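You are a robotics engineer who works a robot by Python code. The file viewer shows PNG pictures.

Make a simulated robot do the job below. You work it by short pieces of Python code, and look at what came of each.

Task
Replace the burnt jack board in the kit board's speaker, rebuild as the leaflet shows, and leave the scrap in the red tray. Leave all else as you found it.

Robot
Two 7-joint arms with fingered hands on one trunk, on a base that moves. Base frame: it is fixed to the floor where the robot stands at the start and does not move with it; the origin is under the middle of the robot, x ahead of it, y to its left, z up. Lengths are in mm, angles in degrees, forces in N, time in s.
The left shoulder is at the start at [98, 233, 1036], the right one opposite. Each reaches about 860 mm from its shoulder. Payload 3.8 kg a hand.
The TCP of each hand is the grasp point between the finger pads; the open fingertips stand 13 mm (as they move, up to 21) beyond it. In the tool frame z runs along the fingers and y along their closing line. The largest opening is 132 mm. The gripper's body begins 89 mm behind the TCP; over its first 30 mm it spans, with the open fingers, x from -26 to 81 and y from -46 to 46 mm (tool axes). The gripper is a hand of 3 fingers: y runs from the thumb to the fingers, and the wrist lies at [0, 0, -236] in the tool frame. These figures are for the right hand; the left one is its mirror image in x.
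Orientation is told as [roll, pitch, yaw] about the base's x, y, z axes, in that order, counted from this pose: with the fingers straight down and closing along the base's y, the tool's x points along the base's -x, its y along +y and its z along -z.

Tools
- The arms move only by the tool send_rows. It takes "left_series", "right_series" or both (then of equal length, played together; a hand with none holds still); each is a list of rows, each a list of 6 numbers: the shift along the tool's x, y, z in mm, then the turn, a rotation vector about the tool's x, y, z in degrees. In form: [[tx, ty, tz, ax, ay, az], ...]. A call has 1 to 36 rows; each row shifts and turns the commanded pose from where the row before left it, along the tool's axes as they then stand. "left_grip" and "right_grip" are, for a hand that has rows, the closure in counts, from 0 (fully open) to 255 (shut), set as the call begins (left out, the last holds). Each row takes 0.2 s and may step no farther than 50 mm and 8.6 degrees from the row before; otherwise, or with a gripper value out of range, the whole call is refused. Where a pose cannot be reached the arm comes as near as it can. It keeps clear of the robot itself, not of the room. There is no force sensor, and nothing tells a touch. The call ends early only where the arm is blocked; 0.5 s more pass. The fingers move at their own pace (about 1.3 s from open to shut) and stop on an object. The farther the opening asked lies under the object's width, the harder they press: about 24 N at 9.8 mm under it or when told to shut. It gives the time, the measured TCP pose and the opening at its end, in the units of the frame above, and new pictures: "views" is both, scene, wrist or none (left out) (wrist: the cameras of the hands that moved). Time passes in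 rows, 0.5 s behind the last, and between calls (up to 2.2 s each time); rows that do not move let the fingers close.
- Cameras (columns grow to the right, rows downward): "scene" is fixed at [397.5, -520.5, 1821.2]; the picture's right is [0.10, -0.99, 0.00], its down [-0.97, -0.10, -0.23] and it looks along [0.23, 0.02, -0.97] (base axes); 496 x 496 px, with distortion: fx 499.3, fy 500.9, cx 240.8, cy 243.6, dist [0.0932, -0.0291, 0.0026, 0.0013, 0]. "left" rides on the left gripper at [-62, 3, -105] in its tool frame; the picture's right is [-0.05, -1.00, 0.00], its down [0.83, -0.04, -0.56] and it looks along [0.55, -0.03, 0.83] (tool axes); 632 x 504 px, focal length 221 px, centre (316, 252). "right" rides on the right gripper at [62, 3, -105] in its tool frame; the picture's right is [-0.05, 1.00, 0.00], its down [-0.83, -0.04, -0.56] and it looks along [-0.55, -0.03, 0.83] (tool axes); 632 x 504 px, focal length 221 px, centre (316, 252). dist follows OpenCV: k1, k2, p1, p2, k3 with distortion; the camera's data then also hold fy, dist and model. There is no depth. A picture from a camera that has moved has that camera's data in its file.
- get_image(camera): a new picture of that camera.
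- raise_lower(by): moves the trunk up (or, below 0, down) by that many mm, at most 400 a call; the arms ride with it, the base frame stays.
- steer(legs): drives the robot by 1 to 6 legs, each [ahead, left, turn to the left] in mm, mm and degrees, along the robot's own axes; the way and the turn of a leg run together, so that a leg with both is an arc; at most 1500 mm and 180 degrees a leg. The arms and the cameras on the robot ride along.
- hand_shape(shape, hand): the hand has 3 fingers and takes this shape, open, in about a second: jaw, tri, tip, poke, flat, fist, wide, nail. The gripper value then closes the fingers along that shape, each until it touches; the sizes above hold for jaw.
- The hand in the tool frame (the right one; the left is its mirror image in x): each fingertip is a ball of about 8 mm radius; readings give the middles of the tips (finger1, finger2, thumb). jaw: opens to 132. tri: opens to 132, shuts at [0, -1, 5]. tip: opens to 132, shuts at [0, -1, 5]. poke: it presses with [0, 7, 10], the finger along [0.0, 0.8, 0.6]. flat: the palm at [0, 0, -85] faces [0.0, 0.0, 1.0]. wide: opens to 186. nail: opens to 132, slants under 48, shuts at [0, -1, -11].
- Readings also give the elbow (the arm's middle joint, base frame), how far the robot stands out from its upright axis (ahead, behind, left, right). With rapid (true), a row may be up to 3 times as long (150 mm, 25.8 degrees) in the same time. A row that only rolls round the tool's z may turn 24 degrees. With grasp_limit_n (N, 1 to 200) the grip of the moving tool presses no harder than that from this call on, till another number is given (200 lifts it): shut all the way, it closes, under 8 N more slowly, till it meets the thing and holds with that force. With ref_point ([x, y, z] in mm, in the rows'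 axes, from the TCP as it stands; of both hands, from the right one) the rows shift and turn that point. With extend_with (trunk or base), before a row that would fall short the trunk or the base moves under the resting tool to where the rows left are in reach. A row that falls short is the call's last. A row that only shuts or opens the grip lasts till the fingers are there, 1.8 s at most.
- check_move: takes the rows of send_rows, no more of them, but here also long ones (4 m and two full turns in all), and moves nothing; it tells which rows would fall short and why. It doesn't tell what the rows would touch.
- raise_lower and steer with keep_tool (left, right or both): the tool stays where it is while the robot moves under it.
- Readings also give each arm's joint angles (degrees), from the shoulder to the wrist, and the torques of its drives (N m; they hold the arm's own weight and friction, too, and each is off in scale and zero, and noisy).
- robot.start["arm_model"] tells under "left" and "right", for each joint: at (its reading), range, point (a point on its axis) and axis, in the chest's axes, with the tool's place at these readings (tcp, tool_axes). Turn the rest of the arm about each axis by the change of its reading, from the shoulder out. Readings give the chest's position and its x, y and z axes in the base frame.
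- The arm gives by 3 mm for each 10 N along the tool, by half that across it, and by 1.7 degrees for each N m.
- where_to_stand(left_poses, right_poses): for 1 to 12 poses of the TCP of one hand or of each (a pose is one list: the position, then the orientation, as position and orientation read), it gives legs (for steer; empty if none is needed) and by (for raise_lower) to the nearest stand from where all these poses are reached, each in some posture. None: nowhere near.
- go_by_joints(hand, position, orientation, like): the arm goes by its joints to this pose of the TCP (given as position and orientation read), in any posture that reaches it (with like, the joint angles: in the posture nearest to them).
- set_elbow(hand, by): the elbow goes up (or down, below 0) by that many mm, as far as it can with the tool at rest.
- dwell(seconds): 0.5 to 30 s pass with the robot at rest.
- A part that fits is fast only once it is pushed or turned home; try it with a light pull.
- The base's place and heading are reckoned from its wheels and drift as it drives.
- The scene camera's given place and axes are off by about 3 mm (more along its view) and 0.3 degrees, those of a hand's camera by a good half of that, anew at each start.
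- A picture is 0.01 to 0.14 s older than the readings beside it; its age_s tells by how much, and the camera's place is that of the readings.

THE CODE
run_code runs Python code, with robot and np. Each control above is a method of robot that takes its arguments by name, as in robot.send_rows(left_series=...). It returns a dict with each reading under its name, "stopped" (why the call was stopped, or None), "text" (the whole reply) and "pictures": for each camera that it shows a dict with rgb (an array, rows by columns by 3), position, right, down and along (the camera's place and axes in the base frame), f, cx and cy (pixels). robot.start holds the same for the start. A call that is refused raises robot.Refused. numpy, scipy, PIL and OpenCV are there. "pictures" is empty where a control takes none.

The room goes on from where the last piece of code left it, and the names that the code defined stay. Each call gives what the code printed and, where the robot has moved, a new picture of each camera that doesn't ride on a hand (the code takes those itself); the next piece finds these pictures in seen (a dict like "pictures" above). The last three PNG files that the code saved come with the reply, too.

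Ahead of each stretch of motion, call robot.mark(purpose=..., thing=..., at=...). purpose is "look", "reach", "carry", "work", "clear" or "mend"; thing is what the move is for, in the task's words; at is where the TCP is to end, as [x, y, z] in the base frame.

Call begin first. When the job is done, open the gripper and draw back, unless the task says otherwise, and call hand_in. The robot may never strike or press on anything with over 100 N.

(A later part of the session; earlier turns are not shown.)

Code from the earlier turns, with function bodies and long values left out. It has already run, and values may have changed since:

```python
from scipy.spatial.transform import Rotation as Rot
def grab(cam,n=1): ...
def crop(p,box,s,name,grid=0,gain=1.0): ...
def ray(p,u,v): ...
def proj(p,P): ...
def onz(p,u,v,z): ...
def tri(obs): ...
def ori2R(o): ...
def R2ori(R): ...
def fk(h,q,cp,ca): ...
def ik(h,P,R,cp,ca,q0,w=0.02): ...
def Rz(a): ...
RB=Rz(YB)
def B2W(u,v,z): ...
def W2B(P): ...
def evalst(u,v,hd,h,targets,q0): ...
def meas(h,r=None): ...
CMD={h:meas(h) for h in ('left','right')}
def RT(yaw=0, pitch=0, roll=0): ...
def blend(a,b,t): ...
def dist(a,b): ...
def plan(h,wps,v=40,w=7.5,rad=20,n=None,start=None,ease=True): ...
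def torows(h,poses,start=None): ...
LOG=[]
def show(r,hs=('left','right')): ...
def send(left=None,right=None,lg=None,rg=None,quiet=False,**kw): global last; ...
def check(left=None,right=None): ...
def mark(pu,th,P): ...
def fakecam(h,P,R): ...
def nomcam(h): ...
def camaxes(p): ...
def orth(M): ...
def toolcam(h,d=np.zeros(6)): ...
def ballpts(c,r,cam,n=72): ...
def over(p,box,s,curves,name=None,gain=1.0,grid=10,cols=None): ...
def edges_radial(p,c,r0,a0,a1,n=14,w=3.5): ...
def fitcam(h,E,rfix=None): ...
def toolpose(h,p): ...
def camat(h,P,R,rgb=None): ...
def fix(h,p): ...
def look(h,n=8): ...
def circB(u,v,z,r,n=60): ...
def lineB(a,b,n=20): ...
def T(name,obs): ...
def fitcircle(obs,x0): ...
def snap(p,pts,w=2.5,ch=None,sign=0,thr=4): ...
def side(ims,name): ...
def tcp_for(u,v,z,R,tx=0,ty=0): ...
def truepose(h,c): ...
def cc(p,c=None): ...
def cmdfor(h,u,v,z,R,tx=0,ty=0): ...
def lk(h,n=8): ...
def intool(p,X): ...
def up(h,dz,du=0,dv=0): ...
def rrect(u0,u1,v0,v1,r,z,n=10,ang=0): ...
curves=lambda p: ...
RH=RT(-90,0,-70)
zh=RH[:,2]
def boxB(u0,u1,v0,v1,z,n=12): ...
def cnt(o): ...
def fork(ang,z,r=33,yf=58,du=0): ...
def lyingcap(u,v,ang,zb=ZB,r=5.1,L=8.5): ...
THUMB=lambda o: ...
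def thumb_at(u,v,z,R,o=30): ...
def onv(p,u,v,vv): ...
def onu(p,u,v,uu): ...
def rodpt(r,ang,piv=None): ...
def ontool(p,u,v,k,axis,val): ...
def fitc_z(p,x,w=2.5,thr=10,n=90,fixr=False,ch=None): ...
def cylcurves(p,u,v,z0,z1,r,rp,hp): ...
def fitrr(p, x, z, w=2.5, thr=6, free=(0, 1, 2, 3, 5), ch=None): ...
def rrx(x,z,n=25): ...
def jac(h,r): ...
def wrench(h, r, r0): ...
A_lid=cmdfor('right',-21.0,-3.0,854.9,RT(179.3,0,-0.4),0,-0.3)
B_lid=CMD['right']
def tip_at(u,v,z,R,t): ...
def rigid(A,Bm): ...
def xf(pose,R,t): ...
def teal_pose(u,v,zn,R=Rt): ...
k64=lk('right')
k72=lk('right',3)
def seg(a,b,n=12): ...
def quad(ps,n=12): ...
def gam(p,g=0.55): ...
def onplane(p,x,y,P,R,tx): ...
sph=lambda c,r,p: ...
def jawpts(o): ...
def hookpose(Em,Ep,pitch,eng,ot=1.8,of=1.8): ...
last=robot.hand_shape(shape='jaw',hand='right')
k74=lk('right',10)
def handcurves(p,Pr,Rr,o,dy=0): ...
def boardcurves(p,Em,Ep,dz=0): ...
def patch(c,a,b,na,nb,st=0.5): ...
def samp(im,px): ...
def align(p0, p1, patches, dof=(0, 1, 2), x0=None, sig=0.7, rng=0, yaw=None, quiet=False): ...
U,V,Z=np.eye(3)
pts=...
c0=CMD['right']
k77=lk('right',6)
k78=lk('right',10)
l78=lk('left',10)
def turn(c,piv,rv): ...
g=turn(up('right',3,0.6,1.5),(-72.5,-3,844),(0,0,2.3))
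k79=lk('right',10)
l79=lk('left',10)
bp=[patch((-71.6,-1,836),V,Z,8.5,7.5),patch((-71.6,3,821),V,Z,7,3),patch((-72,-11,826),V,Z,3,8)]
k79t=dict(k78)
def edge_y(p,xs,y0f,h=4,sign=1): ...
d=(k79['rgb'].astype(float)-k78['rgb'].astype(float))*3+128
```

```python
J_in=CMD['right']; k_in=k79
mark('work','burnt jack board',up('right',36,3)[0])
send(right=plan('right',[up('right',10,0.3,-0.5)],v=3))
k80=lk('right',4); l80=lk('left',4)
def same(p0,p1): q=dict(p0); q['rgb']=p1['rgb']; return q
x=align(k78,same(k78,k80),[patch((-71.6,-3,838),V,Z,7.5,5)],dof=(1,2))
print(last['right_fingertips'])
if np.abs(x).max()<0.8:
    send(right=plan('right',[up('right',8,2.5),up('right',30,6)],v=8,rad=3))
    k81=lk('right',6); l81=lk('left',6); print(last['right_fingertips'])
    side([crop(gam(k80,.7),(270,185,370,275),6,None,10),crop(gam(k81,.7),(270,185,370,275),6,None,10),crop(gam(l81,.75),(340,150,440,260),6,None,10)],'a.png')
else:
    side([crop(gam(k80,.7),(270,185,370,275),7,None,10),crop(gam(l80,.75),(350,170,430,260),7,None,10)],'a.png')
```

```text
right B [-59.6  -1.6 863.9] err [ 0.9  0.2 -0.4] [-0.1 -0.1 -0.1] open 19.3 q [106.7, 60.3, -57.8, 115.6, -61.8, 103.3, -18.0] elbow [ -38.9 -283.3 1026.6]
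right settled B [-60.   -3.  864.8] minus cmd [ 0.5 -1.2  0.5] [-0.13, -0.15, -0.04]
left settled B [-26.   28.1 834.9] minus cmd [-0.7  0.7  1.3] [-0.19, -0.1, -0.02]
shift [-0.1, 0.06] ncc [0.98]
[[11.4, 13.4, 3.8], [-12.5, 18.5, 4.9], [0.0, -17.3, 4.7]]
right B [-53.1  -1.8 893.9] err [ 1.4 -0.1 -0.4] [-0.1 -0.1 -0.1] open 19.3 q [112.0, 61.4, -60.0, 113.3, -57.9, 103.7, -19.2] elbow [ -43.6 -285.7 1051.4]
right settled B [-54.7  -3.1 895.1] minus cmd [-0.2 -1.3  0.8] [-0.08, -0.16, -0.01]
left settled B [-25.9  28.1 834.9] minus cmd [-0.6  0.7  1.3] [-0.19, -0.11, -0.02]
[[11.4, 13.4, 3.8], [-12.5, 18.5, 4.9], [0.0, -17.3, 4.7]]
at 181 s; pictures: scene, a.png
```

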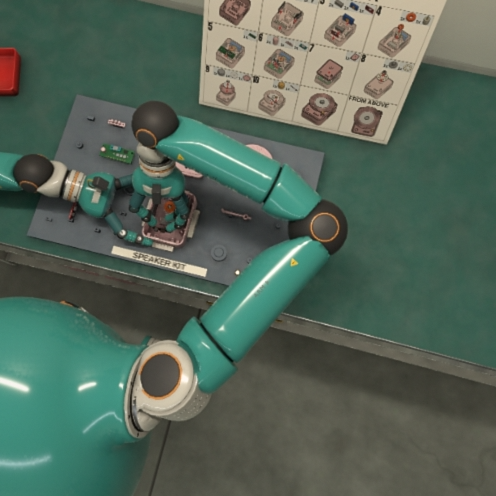

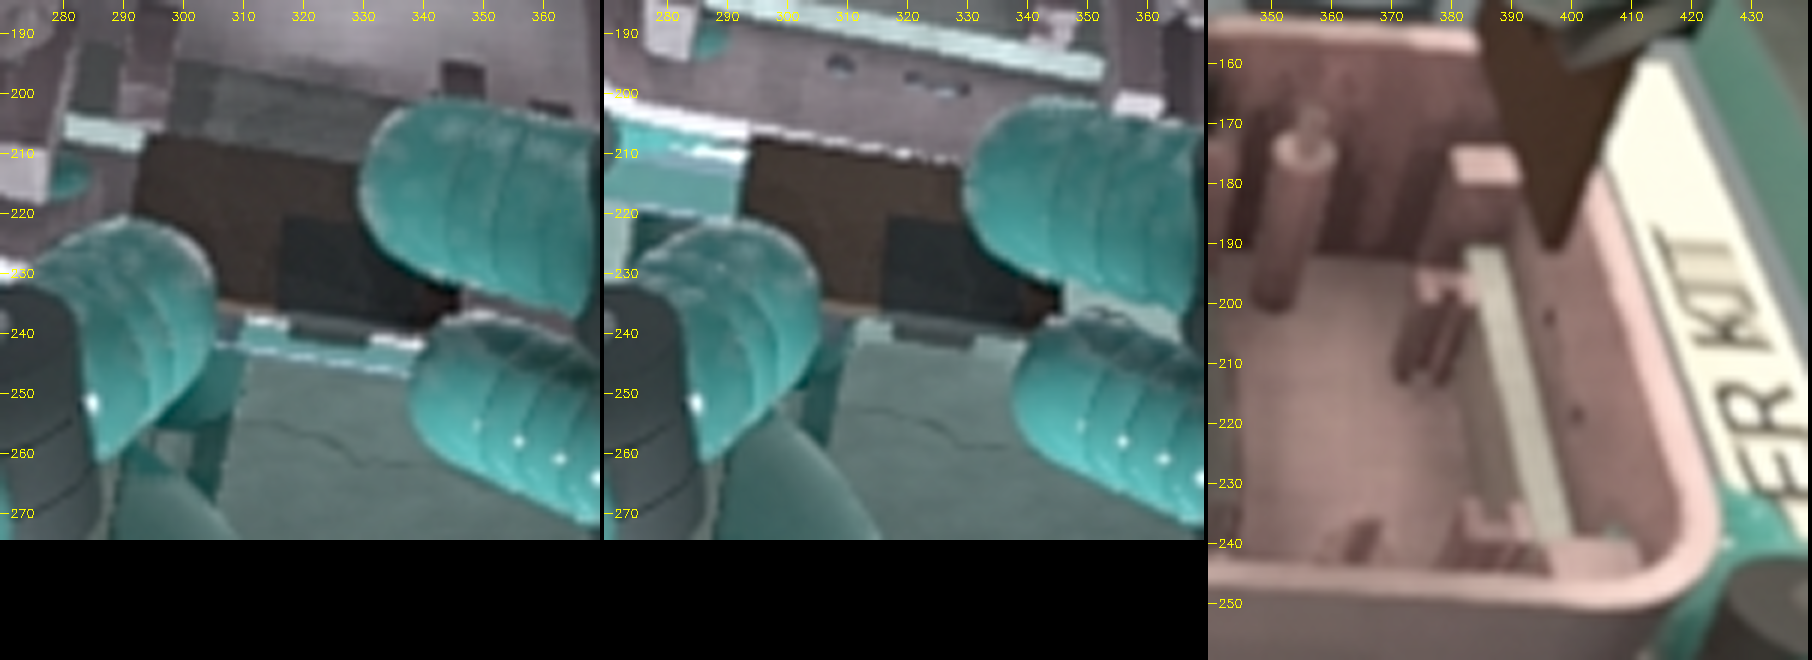

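```python
l81=lk('left',25); k81=lk('right',25)
side([crop(gam(l81,.9),(365,185,405,250),16,None,5),crop(gam(k81,.8),(270,165,370,215),10,None,5)],'a.png')
def lean(yaw,az,t):
    # tool leans by t toward the board azimuth az (the wrist lies that way)
    ax=np.array([-np.sin(np.radians(az)),np.cos(np.radians(az)),0]); return RB@Rot.from_rotvec(ax*t,degrees=True).as_matrix()@RB.T@RT(yaw)
cp=np.array(last['chest position']); ca=np.array(last['chest axes']); qr=np.array(last['right_joint angles']); ql=np.array(last['left_joint angles'])
for t in (30,36,42,48):
    R=lean(235,226,t); q,e=ik('right',B2W(203,448,826),R,cp,ca,qr); print(t,q.round(),round(e,1),'elbow',W2B(fk('right',q,cp,ca)[2][3]),'wrist',W2B(fk('right',q,cp,ca)[2][5]))
R=lean(283,90,24); q,e=ik('right',B2W(-60,207,842),R,cp,ca,qr); print('spare',q.round(),round(e,1),'elbow',W2B(fk('right',q,cp,ca)[2][3]),'wrist',W2B(fk('right',q,cp,ca)[2][5]))
for P_,R_ in [((-110,400,930),RH),((-60,400,930),RH),((-110,420,900),RT(-90,0,-50)),((-150,400,900),RT(-90,0,-40)),((-100,450,880),RT(-90,0,-30))]:
    q,e=ik('left',B2W(*P_),R_,cp,ca,ql); print('left',P_,q.round(),round(e,1),'elbow',W2B(fk('left',q,cp,ca)[2][3]),'wrist',W2B(fk('left',q,cp,ca)[2][5]))
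for r,c in LOG[:14]: print(r['time_s'],W2B(c['left'][0]),r.get('left_opening'))
crop(k72,(0,250,632,504),2,'b.png')
```

```text
left settled B [-25.9  28.1 834.9] minus cmd [-0.6  0.7  1.3] [-0.19, -0.11, -0.02]
right settled B [-54.7  -3.1 895.1] minus cmd [-0.2 -1.3  0.8] [-0.08, -0.16, -0.01]
30 [132. -14. -86.  11. -82.  55. -91.] 26.6 elbow [-102.8  119.  1030. ] wrist [  99.2  339.4 1025.1]
36 [130. -14. -85.  11. -84.  50. -90.] 9.8 elbow [-102.9  118.9 1024.7] wrist [  98.6  339.6 1015.1]
42 [128.  -7. -84.  28. -97.  45. -76.] 0.1 elbow [ -71.4   85.6 1025.1] wrist [  93.   334.3 1001.6]
48 [ 126.   -0.  -86.   42. -110.   40.  -61.] 0.0 elbow [ -49.5   55.4 1022.7] wrist [ 80.9 321.7 984.1]
spare [128.  11. -75.  85. -80. 113. -89.] 0.0 elbow [ -24.3    6.3 1057.4] wrist [ -60.1  303.1 1057.9]
left (-110, 400, 930) [  22.   51.   46.  121.  -46.  101. -137.] 0.0 elbow [-336.1  612.2  815.4] wrist [-109.9  622.  1010.7]
left (-60, 400, 930) [  28.   57.   37.  113.  -48.   97. -142.] 0.0 elbow [-303.   623.7  836.6] wrist [ -59.9  622.  1010.7]
left (-110, 420, 900) [  22.   58.   46.  124.  -55.  108. -136.] 0.0 elbow [-326.6  633.8  848.4] wrist [-109.9  601.  1051.8]
left (-150, 400, 900) [  24.   59.   50.  136.  -55.  111. -124.] 0.0 elbow [-321.7  634.7  850.6] wrist [-149.9  551.9 1081. ]
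left (-100, 450, 880) [  99.  132.  -75.  129.  -42.   68. -169.] 0.0 elbow [-382.1  643.4 1148.8] wrist [-100.   568.2 1084.6]
10.1 [-20. 190. 920.] 131.9
11.3 [-20. 190. 920.] 131.9
15.6 [-20. 190. 920.] 131.9
18.2 [-20. 190. 920.] 131.9
19.4 [-20. 190. 920.] 131.9
22.0 [-20. 190. 920.] 131.9
23.2 [-20. 190. 920.] 131.9
23.9 [-20. 190. 920.] 131.9
25.4 [-20. 190. 920.] 131.9
26.5 [-20. 190. 920.] 131.9
27.9 [-20. 190. 920.] 131.9
33.4 [-25.3  85.6 853.9] 131.9
35.2 [-25.3  28.8 834.8] 131.9
37.1 [-25.3  28.8 834.8] 105.9
at 181 s; pictures: a.png, b.png
```

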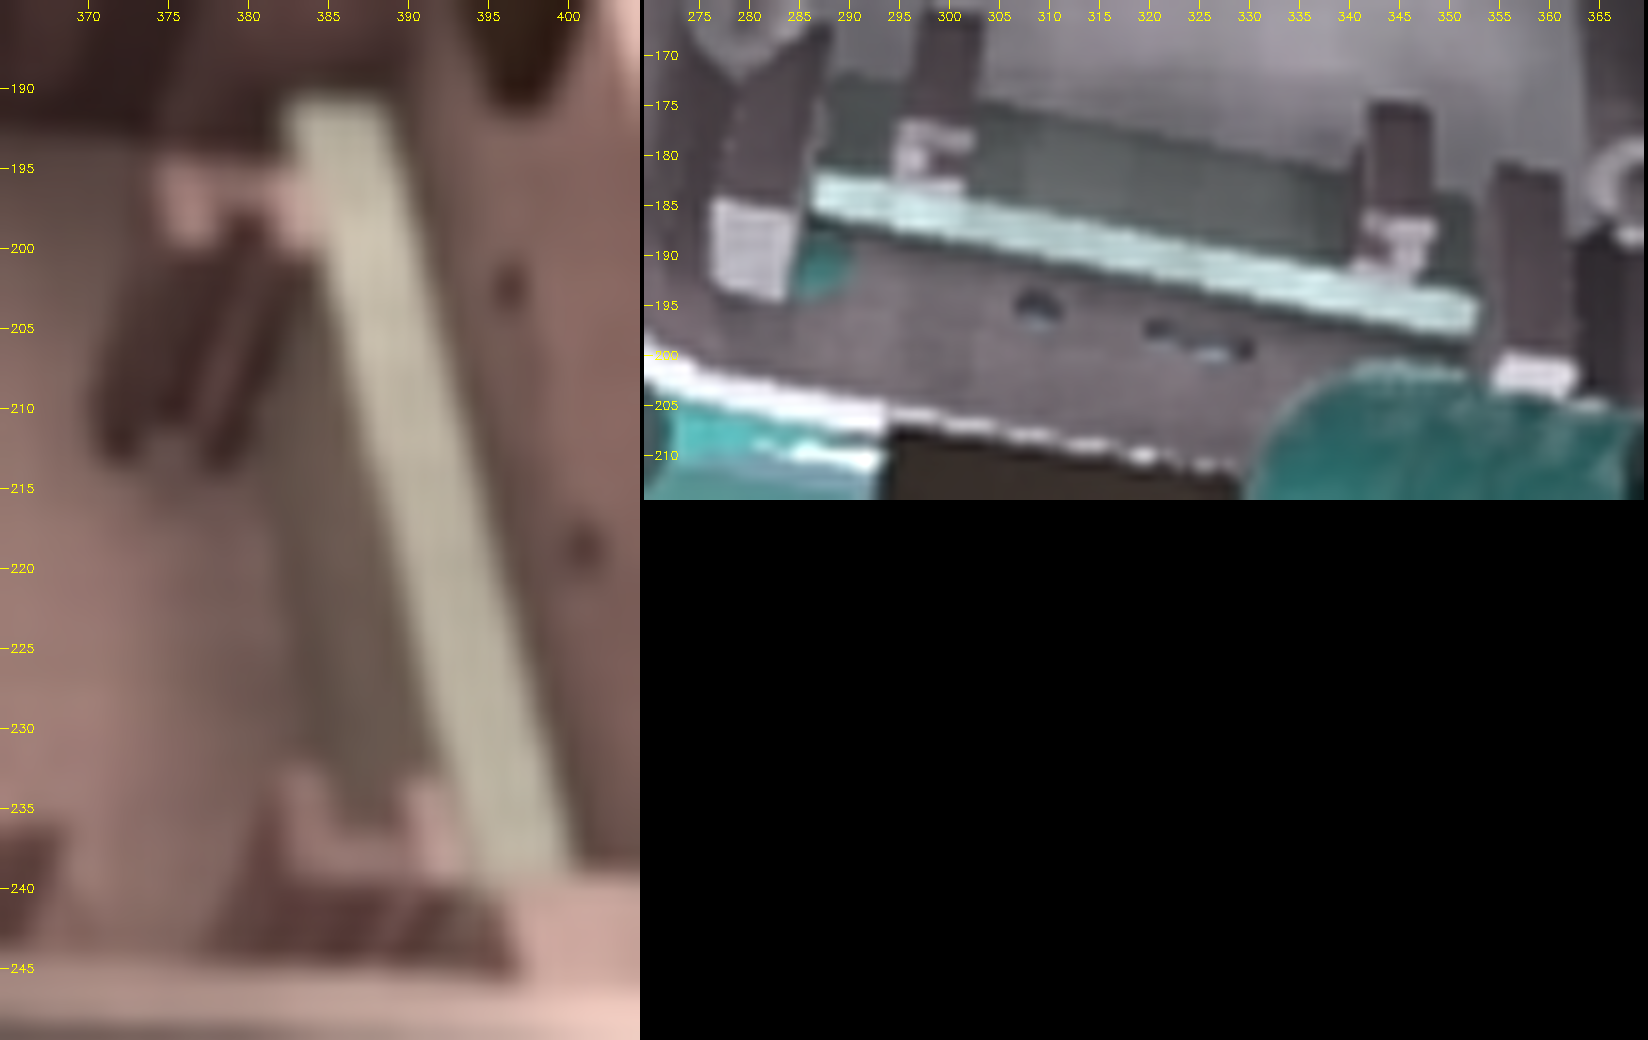

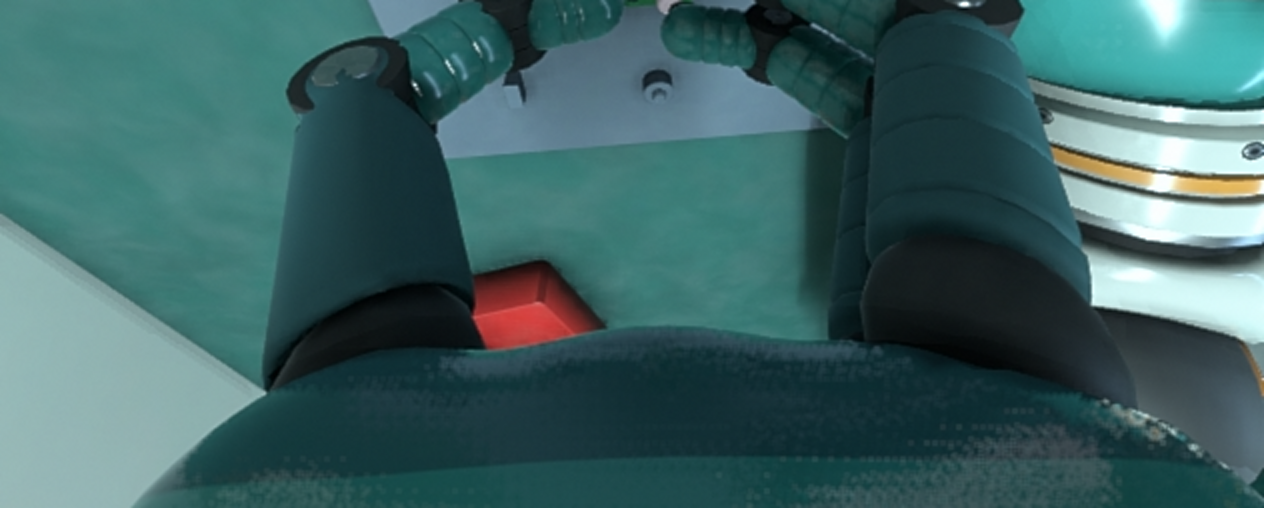

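```python
print('lid cmd',W2B(B_lid[0]),'A_lid',W2B(A_lid[0]))
Rtray=lean(235,226,47)
c=CMD['right']
wr=[(B2W(-20,0,925),blend(c,(c[0],Rtray),0.08)[1]),(B2W(95,60,935),blend(c,(c[0],Rtray),0.3)[1]),(B2W(150,270,925),blend(c,(c[0],Rtray),0.7)[1]),(B2W(190,432,872),Rtray)]
pr=plan('right',wr,v=36,w=6,rad=70)
Lpark=(B2W(-95,390,945),RH)
wl=[(CMD['left'][0]-zh*60,RH),(B2W(-35,200,905),RH),Lpark]
pL=[CMD['left']]*2+plan('left',wl,v=36,rad=50)
print(len(pr),len(pL)); check(left=pL,right=pr)
for i in range(0,len(pr),2):
    a=pr[i]; b=pL[min(i,len(pL)-1)]
    print(i,W2B(a[0]),W2B(a[0]+a[1]@[81,0,-100]),W2B(a[0]+a[1]@[0,-50,-90]),W2B(a[0]+a[1]@[0,0,-236]),'| L',W2B(b[0]),W2B(b[0]+b[1]@[-62,3,-105]))
```

```text
lid cmd [131.7  -2.7 830.2] A_lid [-21.3  -3.5 854.7]
17 15
17 every row is in reach
left fingertips at the last pose, as now bent (base frame): [[708.0, 41.0, 956.0], [709.0, 49.0, 933.0], [588.0, 63.0, 945.0]]
right fingertips at the last pose, as now bent (base frame): [[955.0, 56.0, 879.0], [948.0, 41.0, 861.0], [928.0, 72.0, 866.0]]
0 [-39.8  -1.  907.3] [ 70.   18.9 971.3] [-18.3  46.5 996.1] [  47.6   -3.  1126.5] | L [-25.3  27.4 833.5] [-22.3 104.9 927.7]
2 [ 22.5  22.3 928.4] [ 120.    45.8 1009.1] [  27.1   65.  1022. ] [  77.5   11.4 1157.7] | L [-25.3  44.8 839.9] [-22.3 122.3 934. ]
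4 [ 80.   63.4 932.8] [ 162.5   88.2 1028.4] [  67.5   99.6 1028.3] [ 101.9   40.4 1166.6] | L [-27.4 107.2 864.5] [-24.4 184.7 958.6]
6 [112.3 126.3 931.8] [ 176.5  150.2 1040.8] [  82.   154.1 1026.2] [  99.9   87.5 1164.3] | L [-32.7 168.7 891. ] [-29.7 246.2 985.2]
8 [130.4 195.3 928.6] [ 175.5  215.9 1047.3] [  84.2  213.8 1018.7] [  87.   138.9 1153.6] | L [-45.2 231.4 911.3] [ -42.2  308.9 1005.5]
10 [148.2 264.  921.4] [ 173.4  279.4 1046.7] [  87.8  272.5 1004.4] [  77.2  188.5 1133.4] | L [-64.8 294.2 924.8] [ -61.8  371.7 1019. ]
12 [165.1 331.3 904.9] [ 171.   339.8 1033.2] [ 93.1 329.6 978.5] [  71.1  236.4 1099.5] | L [-84.6 357.  938.1] [ -81.6  434.5 1032.2]
14 [181.4 397.3 883.3] [ 168.8  397.6 1011.4] [100.3 385.7 945.6] [  69.2  283.2 1056.8] | L [-95. 390. 945.] [ -92.   467.5 1039.2]
16 [190. 432. 872.] [168.  427.4 998.7] [105.  415.1 927.7] [  70.1  307.8 1033. ] | L [-95. 390. 945.] [ -92.   467.5 1039.2]
at 181 s; pictures: scene
```

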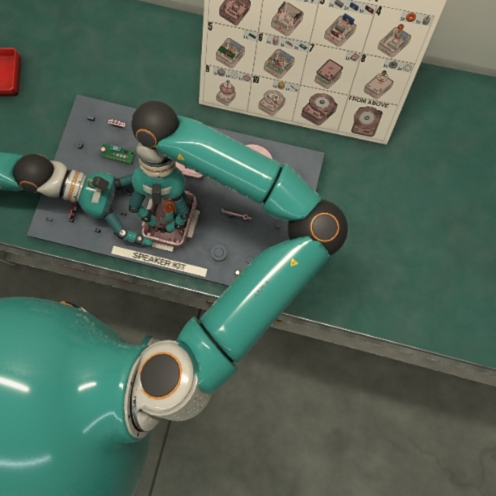

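```python
mark('carry','burnt jack board to the red tray',wr[-1][0])
pr=plan('right',wr,v=32,w=5,rad=70)
pL=[CMD['left']]*3+plan('left',wl,v=32,rad=50)
send(left=pL,right=pr,lg=cnt(121))
k82=lk('right',6); l82=lk('left',10)
print(last['right_fingertips'])
crop(k82,(0,0,632,504),2,'a.png'); crop(l82,(0,0,632,504),2,'b.png')
```

```text
left B [-93.4 388.9 946.6] err [ 1.6 -1.1  1.6] [-0.1  0.  -0.1] open 120.0 q [3.7, 72.0, 42.2, 118.8, -33.2, 81.6, -155.5] elbow [-368.4  668.3  930.5]
right B [190.8 431.2 870.3] err [ 0.8 -0.8 -1.7] [-0.2  0.1 -0.1] open 10.1 q [125.6, 5.5, -76.4, 53.6, -117.0, 49.8, -58.8] elbow [ -31.7   27.  1036.7]
right settled B [190.4 430.7 870.1] minus cmd [ 0.4 -1.3 -1.9] [-0.22, 0.02, -0.12]
left settled B [-94.3 390.4 945.4] minus cmd [0.7 0.4 0.4] [-0.03, 0.05, -0.17]
[[11.9, 12.7, 5.0], [-11.9, 12.6, 5.9], [0.0, -14.1, 3.8]]
at 185 s; pictures: scene, a.png, b.png
```

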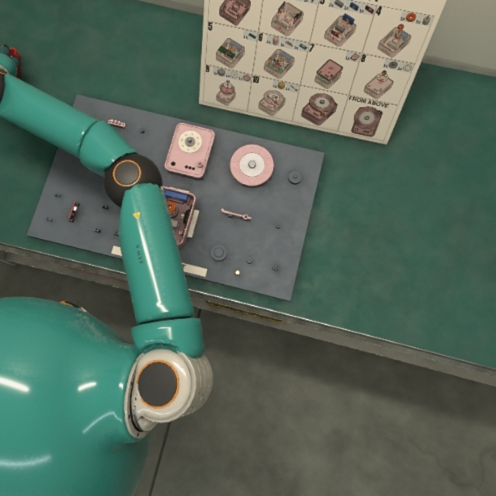

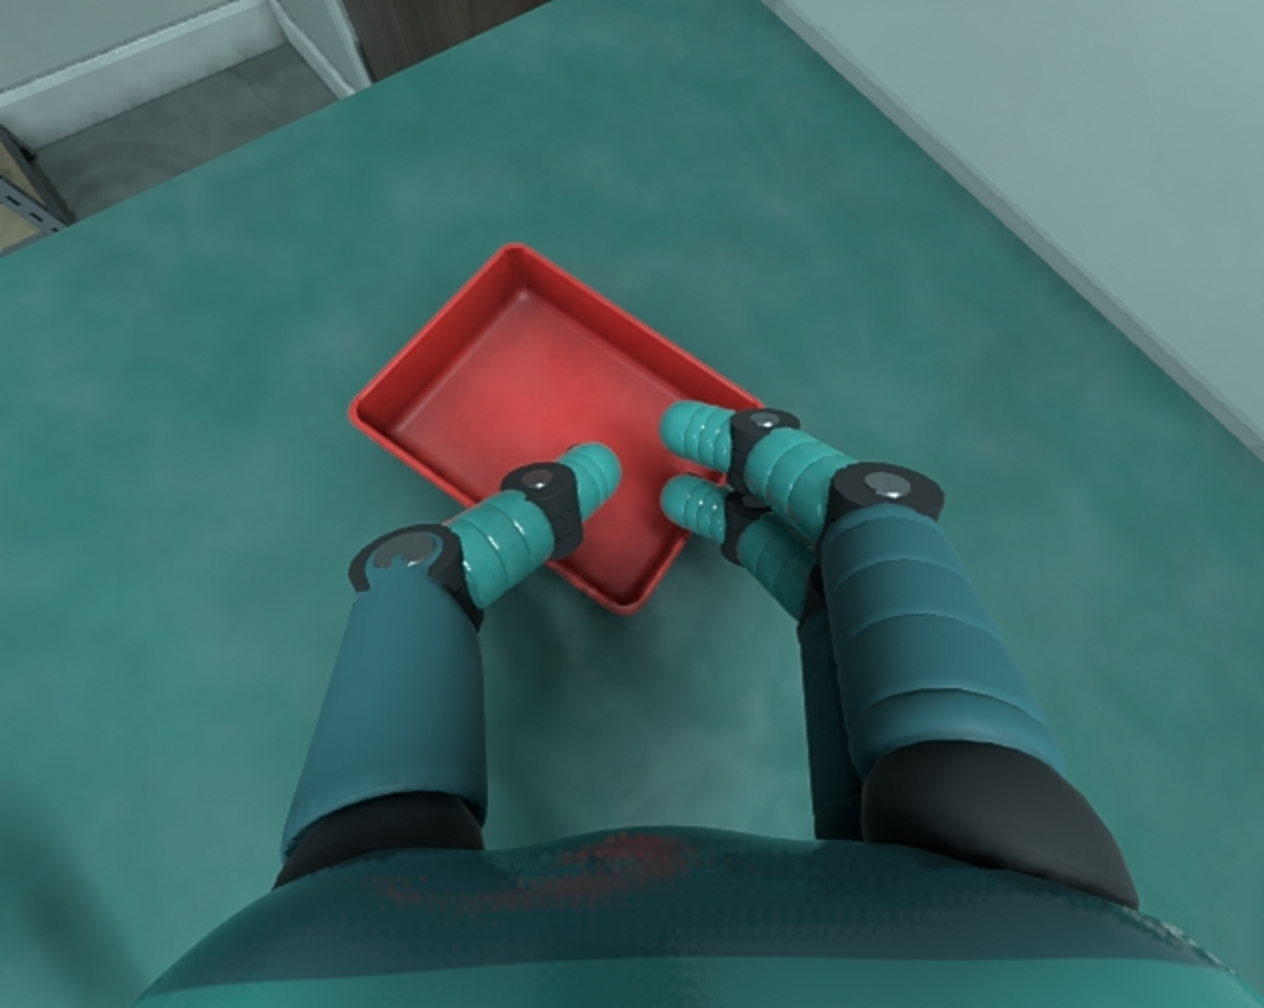

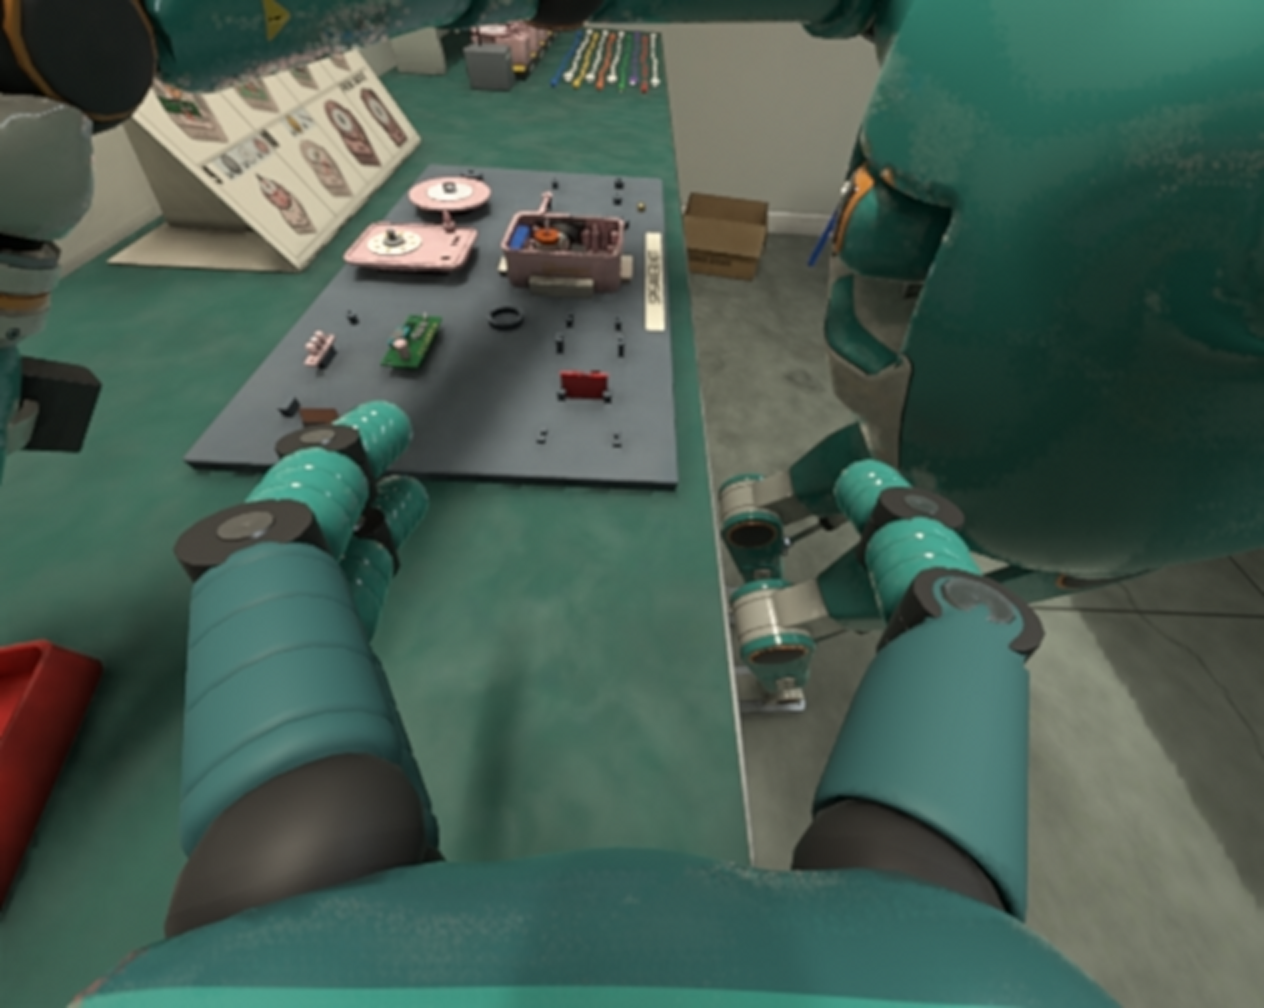

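```python
l82=lk('left',25)
crop(gam(l82,.8),(120,150,220,230),10,'a.png',10)
crop(gam(l82,.8),(265,165,325,230),14,'b.png',5)
print(W2B(onz(l82,160,208,816)),W2B(onz(l82,151,205,816)),W2B(onz(l82,169,205,816)),W2B(onz(l82,145,205,816)))
for y in [(510,245),(352,412),(627,612)]: print([W2B(onz(k82,y[0]/2,y[1]/2,z)) for z in (826,830)])
```

```text
left settled B [-94.3 390.4 945.4] minus cmd [0.7 0.4 0.4] [-0.03, 0.05, -0.17]
[120.8 234.3 816. ] [135.7 229.1 816. ] [111.1 227.3 816. ] [143.8 229.7 816. ]
[array([225.3, 554.6, 826. ]), array([223.6, 551.1, 830. ])]
[array([132.4, 527.8, 826. ]), array([133.1, 525. , 830. ])]
[array([165.8, 403.5, 826. ]), array([165.6, 403.7, 830. ])]
at 185 s; pictures: a.png, b.png
```

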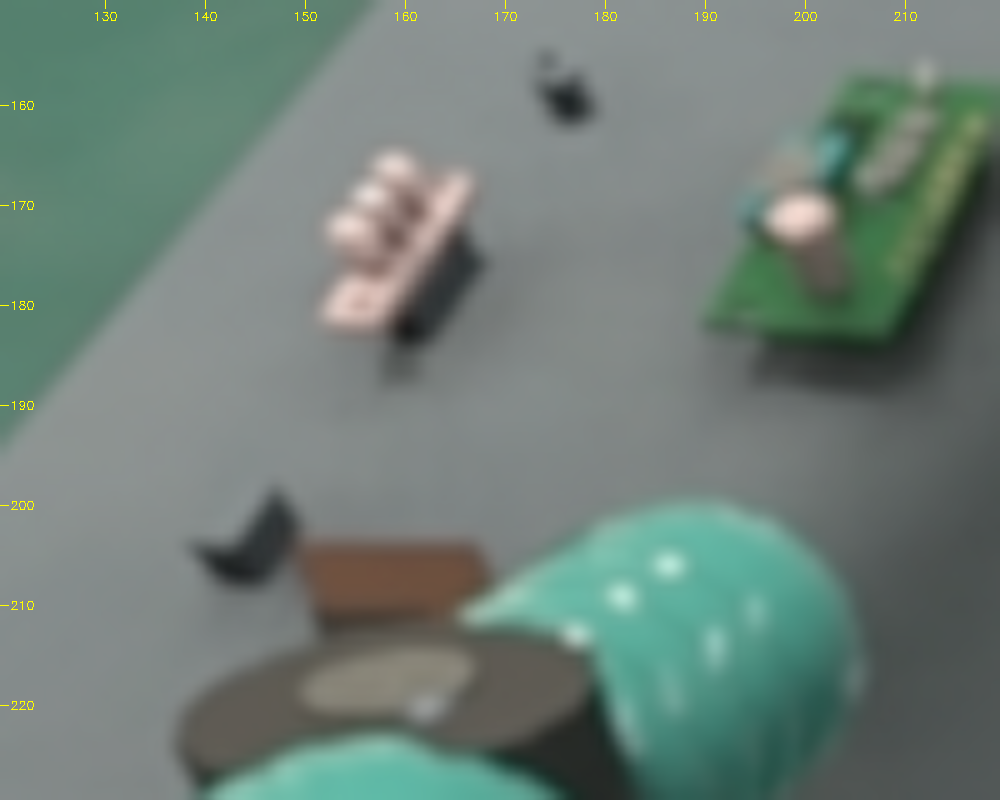

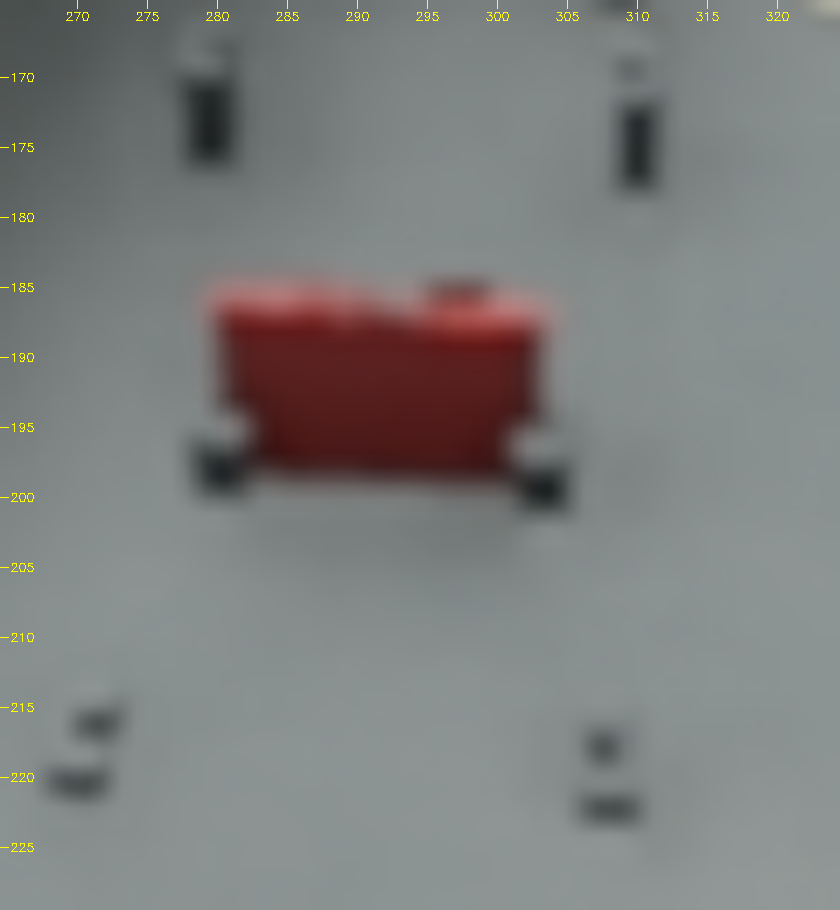

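```python
R_=lean(250,222,10)
g=(B2W(122,232,868),R_)
pl=plan('right',[(B2W(160,340,895),blend(CMD['right'],g,0.45)[1]),g],v=40,w=7,rad=50)
check(right=pl)
mark('mend','burnt jack board',g[0])
send(right=pl,rg=cnt(60))
k83=lk('right',12); l83=lk('left',12)
crop(k83,(196,110,436,330),4,'a.png',10,1.2); crop(l83,(60,100,260,260),5,'b.png',10)
```

```text
8 every row is in reach
right fingertips at the last pose, as now bent (base frame): [[860.0, -125.0, 865.0], [849.0, -146.0, 861.0], [831.0, -123.0, 862.0]]
right B [121.9 230.6 867.6] err [-0.1 -1.4 -0.4] [-0.  -0.1  0.2] open 59.5 q [127.4, 26.5, -74.5, 74.9, -89.1, 85.4, -82.9] elbow [  -1.8  -80.4 1079.2]
right settled B [122.3 230.2 868.3] minus cmd [ 0.3 -1.8  0.3] [-0.0, -0.19, 0.22]
left settled B [-94.2 390.4 945.3] minus cmd [0.8 0.4 0.3] [-0.05, 0.05, -0.15]
at 187 s; pictures: scene, a.png, b.png
```

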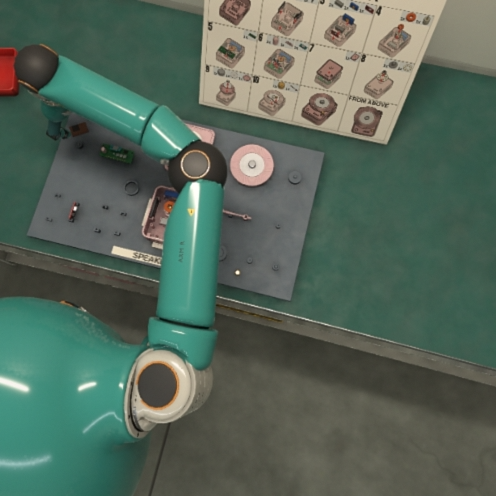

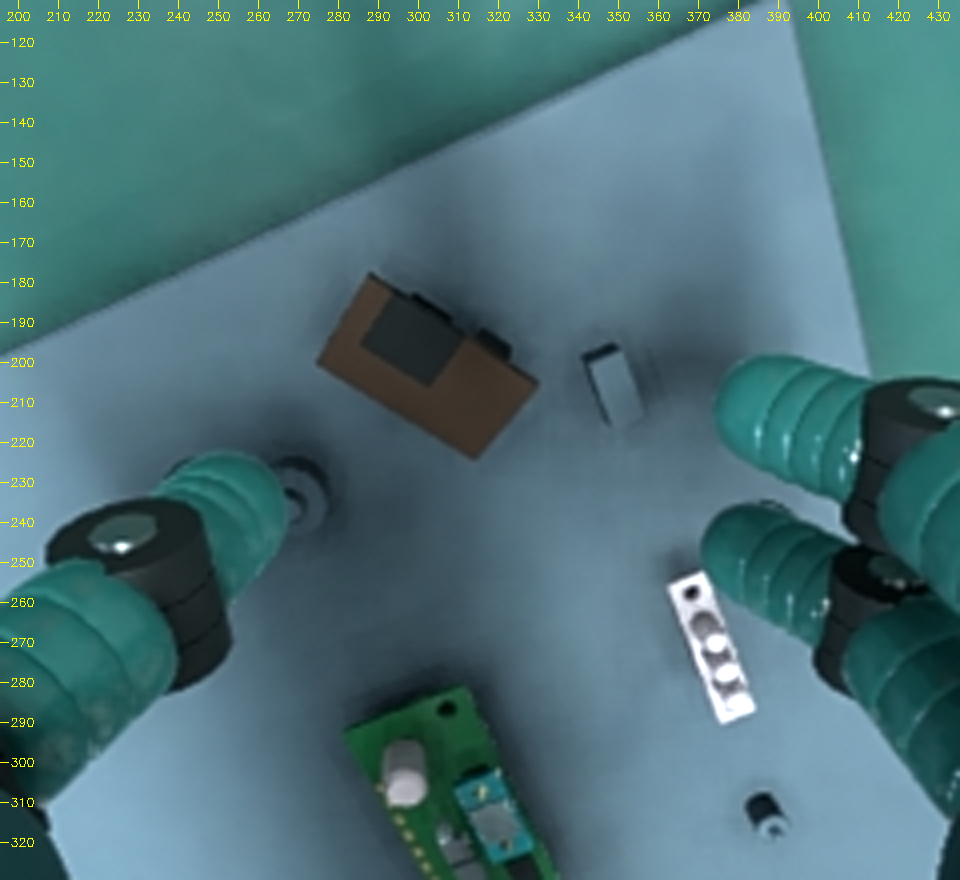

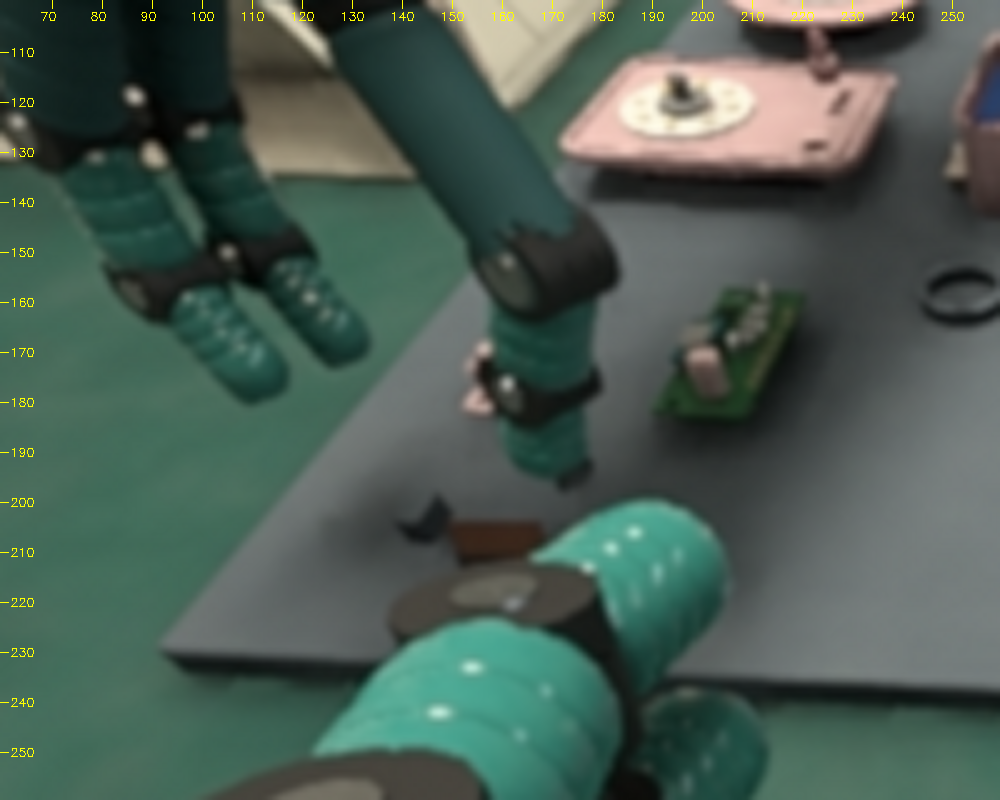

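```python
crop(gam(k83,.8),(255,165,365,255),10,'a.png',10)
cs={'rA':(288,177.5,822.3),'rB':(330,205,822.3),'lA':(274.7,200,814.2),'lB':(314,224.5,814.2)}
Cn={k:W2B(onz(k83,*v)) for k,v in cs.items()}; print(Cn)
print(np.linalg.norm(Cn['rA']-Cn['rB']),np.linalg.norm(Cn['lA']-Cn['lB']),np.linalg.norm(Cn['rA']-Cn['lA']),np.linalg.norm(Cn['rB']-Cn['lB']))
T('lB',[(k83,314,224.5),(l83,149.5,204)]); T('rB',[(k83,330,205),(l83,138.5,204)])
T('peg far',[(k83,352,216),(l83,147,199)])
print('peg',[W2B(onz(k83,x,y,820)) for x,y in [(342,200.5),(350,197),(356,213),(348,216.5)]],[W2B(onz(k83,x,y,812.7)) for x,y in [(341.3,198),(349,195)]])
print('round peg',W2B(onz(k83,269,236,820)),W2B(onz(k83,277.5,236,820)))
T('round peg',[(k83,269,236),(k64,383,321)])
print('edge',[W2B(onz(k83,x,y,812.7)) for x,y in [(200,197),(380,112),(410,185)]])
```

```text
{'rA': array([116.4, 264.9, 822.3]), 'rB': array([136. , 235.3, 822.3]), 'lA': array([ 99.5, 253.8, 814.2]), 'lB': array([118.9, 223.9, 814.2])}
35.52211995191824 35.559357381371825 21.737953295738222 22.106453383469074
lB [123.3 234.4 829.4] [6.4, 6.4]
rB [137.4 239.7 829.7] [3.0, 3.0]
peg far [148.4 217.1 815. ] [1.2, 1.2]
peg [array([145.5, 234.1, 820. ]), array([151.9, 234.1, 820. ]), array([152.1, 220.8, 820. ]), array([145.6, 220.8, 820. ])] [array([146.4, 234.2, 812.7]), array([152.7, 233.9, 812.7])]
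round peg [ 83.7 231.8 820. ] [ 89.7 229.  820. ]
round peg [ 63.8 227.6 817.3] [18.6, 18.6]
edge [array([ 50.8, 277.6, 812.7]), array([190.5, 277.2, 812.7]), array([199. , 221.7, 812.7])]
at 187 s; pictures: a.png
```

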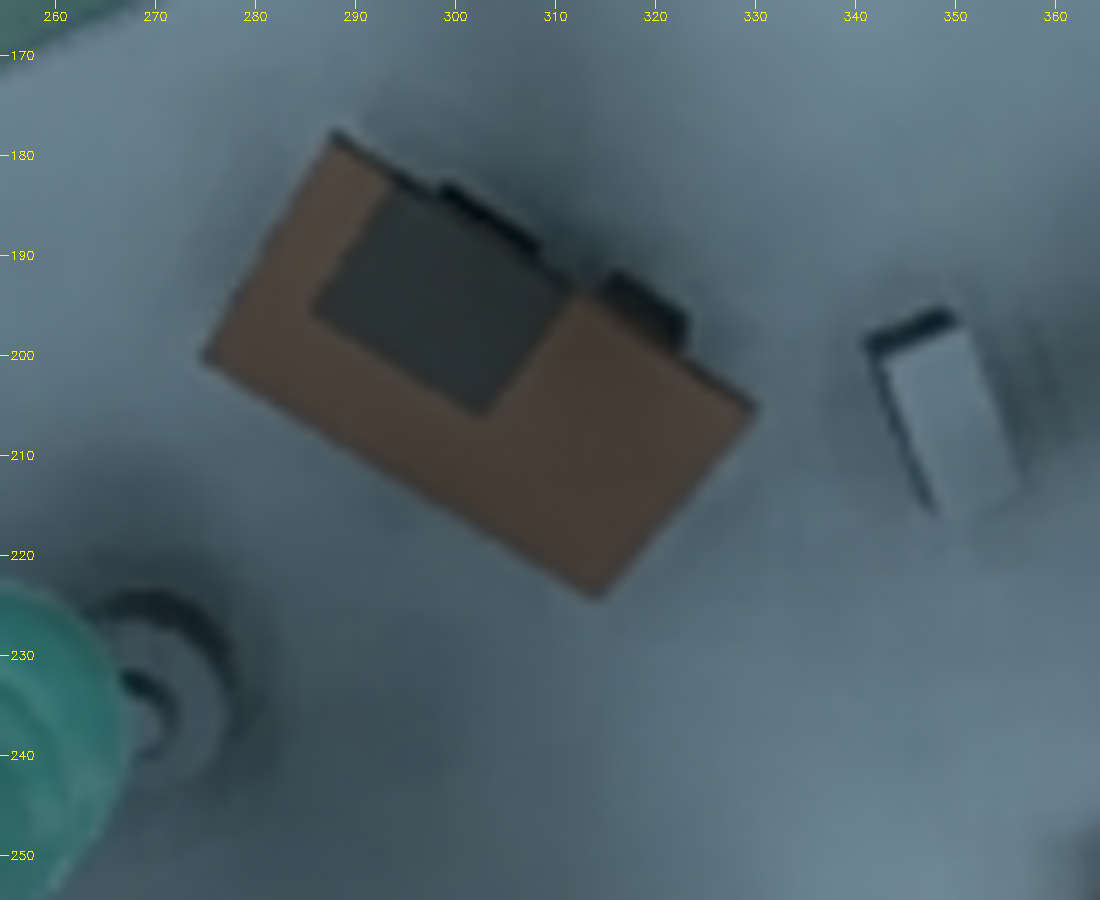

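```python
Rb=RT(303.4)
cb=np.array([117.7,244.5])+3.5*np.array([0.55,-0.835])
gb=cmdfor('right',cb[0],cb[1],811.0,Rb,0,-1.2)
pre=(gb[0]+[0,0,7],Rb)
mark('mend','burnt jack board',gb[0])
last=robot.hand_shape(shape='nail',hand='right')
pl=plan('right',[(gb[0]+[0,0,32],Rb),pre],v=14,w=8,rad=12)
send(right=pl,rg=cnt(27),grasp_limit_n=20)
k84=lk('right',8); print(last['right_fingertips'])
crop(gam(k84,.8),(216,140,436,320),5,'a.png',10)
```

```text
right B [121.9 240.9 817. ] err [ 1.1 -1.1 -1.4] [-0.2  0.1 -0.1] open 26.1 q [125.3, 15.8, -76.4, 57.2, -86.8, 90.7, -144.4] elbow [ -14.   -25.1 1049.7]
right settled B [121.2 242.2 817.4] minus cmd [ 0.3  0.2 -1. ] [-0.2, 0.21, -0.04]
[[12.0, 21.4, -11.2], [-11.5, 20.6, -10.5], [0.2, -22.9, -12.0]]
at 191 s; pictures: scene, a.png
```

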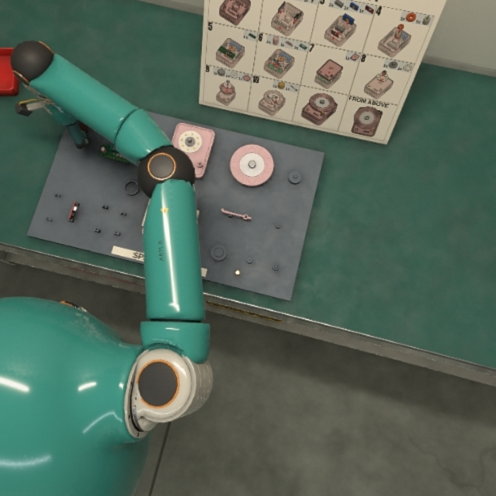

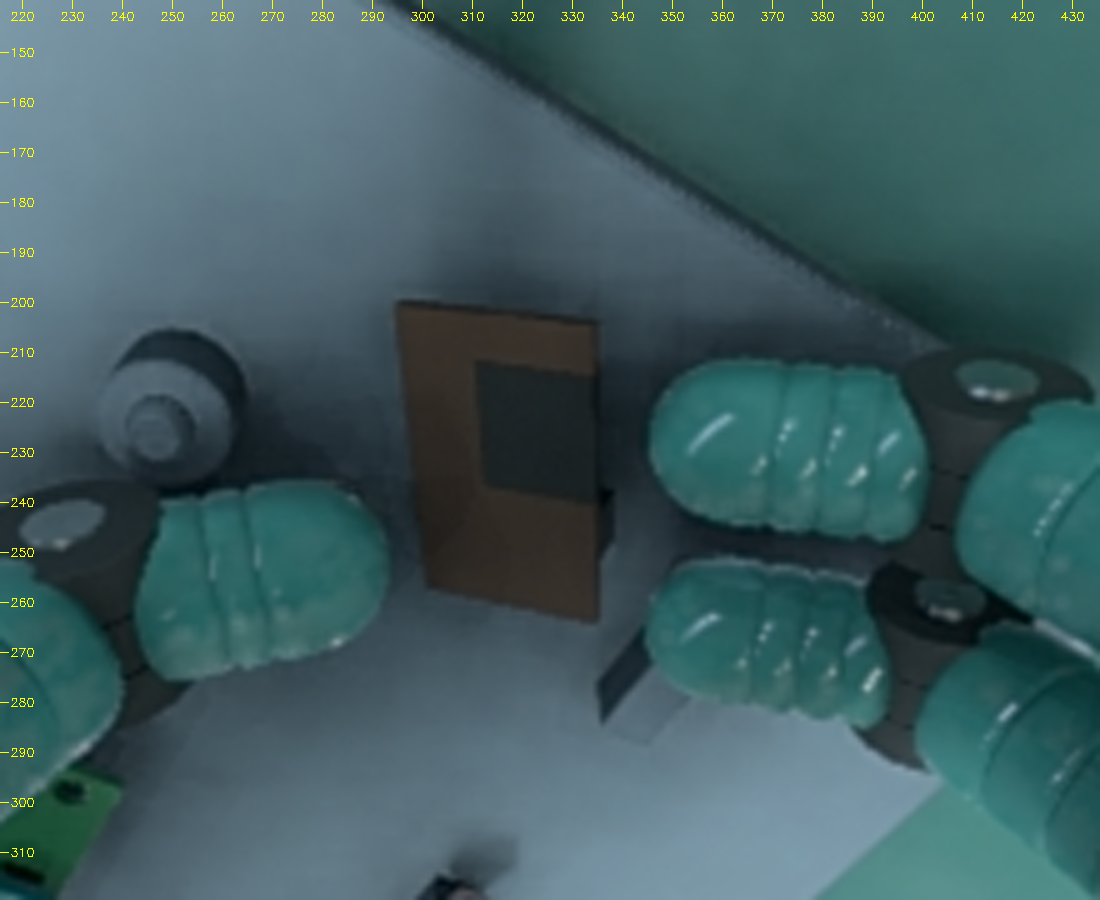

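```python
Pg,Rg=truepose('right',gb)
for x,y,z in [(295,200,814.2),(335,204,822.3),(335,264,822.3),(301,257.5,814.2),(336,276.5,812.7),(345,266,812.7)]:
    print(np.round(Rg.T@(onz(k84,x,y,z)-Pg),1),W2B(onz(k84,x,y,z)))
```

```text
[ 21.5 -11.9  -3.2] [ 98.8 253.6 814.2]
[ 21.5   8.4 -11.3] [115.8 264.8 822.3]
[-15.3   8.3 -11.3] [136.  234.1 822.3]
[-15.3 -12.   -3.2] [119.1 222.9 814.2]
[-32.9   9.7  -1.7] [146.8 220.1 812.7]
[-24.5  15.4  -1.7] [147.  230.3 812.7]
at 191 s; pictures: none, as the robot has not moved
```

```python
g=(gb[0]+Rb@np.array([0.7,-0.5,0])+[0,0,0.5],Rb)
mark('mend','burnt jack board',g[0])
send(right=plan('right',[g],n=3),quiet=True)
send(right=[g]*5,rg=255,grasp_limit_n=5); print(last['right_fingertips'])
k85=lk('right',4)
send(right=plan('right',[up('right',24)],v=8)); print(last['right_fingertips'])
k86=lk('right',4); l86=lk('left',6)
side([crop(gam(k85,.8),(256,180,386,300),5,None,10),crop(gam(k86,.8),(256,180,386,300),5,None,10),crop(l86,(100,140,200,230),6,None,10)],'a.png')
```

```text
right B [120.1 242.5 813.6] err [0.1 0.1 1.7] [-0.1  0.2 -0. ] open 12.0 q [124.9, 15.7, -76.6, 57.4, -87.0, 90.2, -144.1] elbow [ -11.2  -23.7 1047.2]
[[11.9, 14.3, -10.9], [-12.3, 15.2, -10.1], [-0.5, -12.7, -13.2]]
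right settled B [120.6 241.6 813.1] minus cmd [ 0.6 -0.7  1.2] [-0.11, 0.14, -0.02]
right B [120.5 241.1 834.8] err [ 0.5 -1.2 -1.1] [-0.2  0.3 -0. ] open 0.0 q [126.8, 16.1, -75.6, 57.0, -86.0, 92.1, -144.2] elbow [ -12.8  -27.  1060.4]
[[12.8, 5.8, -10.9], [-11.5, 6.0, -11.4], [0.2, -5.6, -13.0]]
right settled B [119.6 242.3 835.5] minus cmd [-0.5 -0.  -0.4] [-0.09, 0.14, -0.06]
left settled B [-94.2 390.3 945.4] minus cmd [0.8 0.3 0.4] [-0.04, 0.04, -0.16]
at 196 s; pictures: scene, a.png
```

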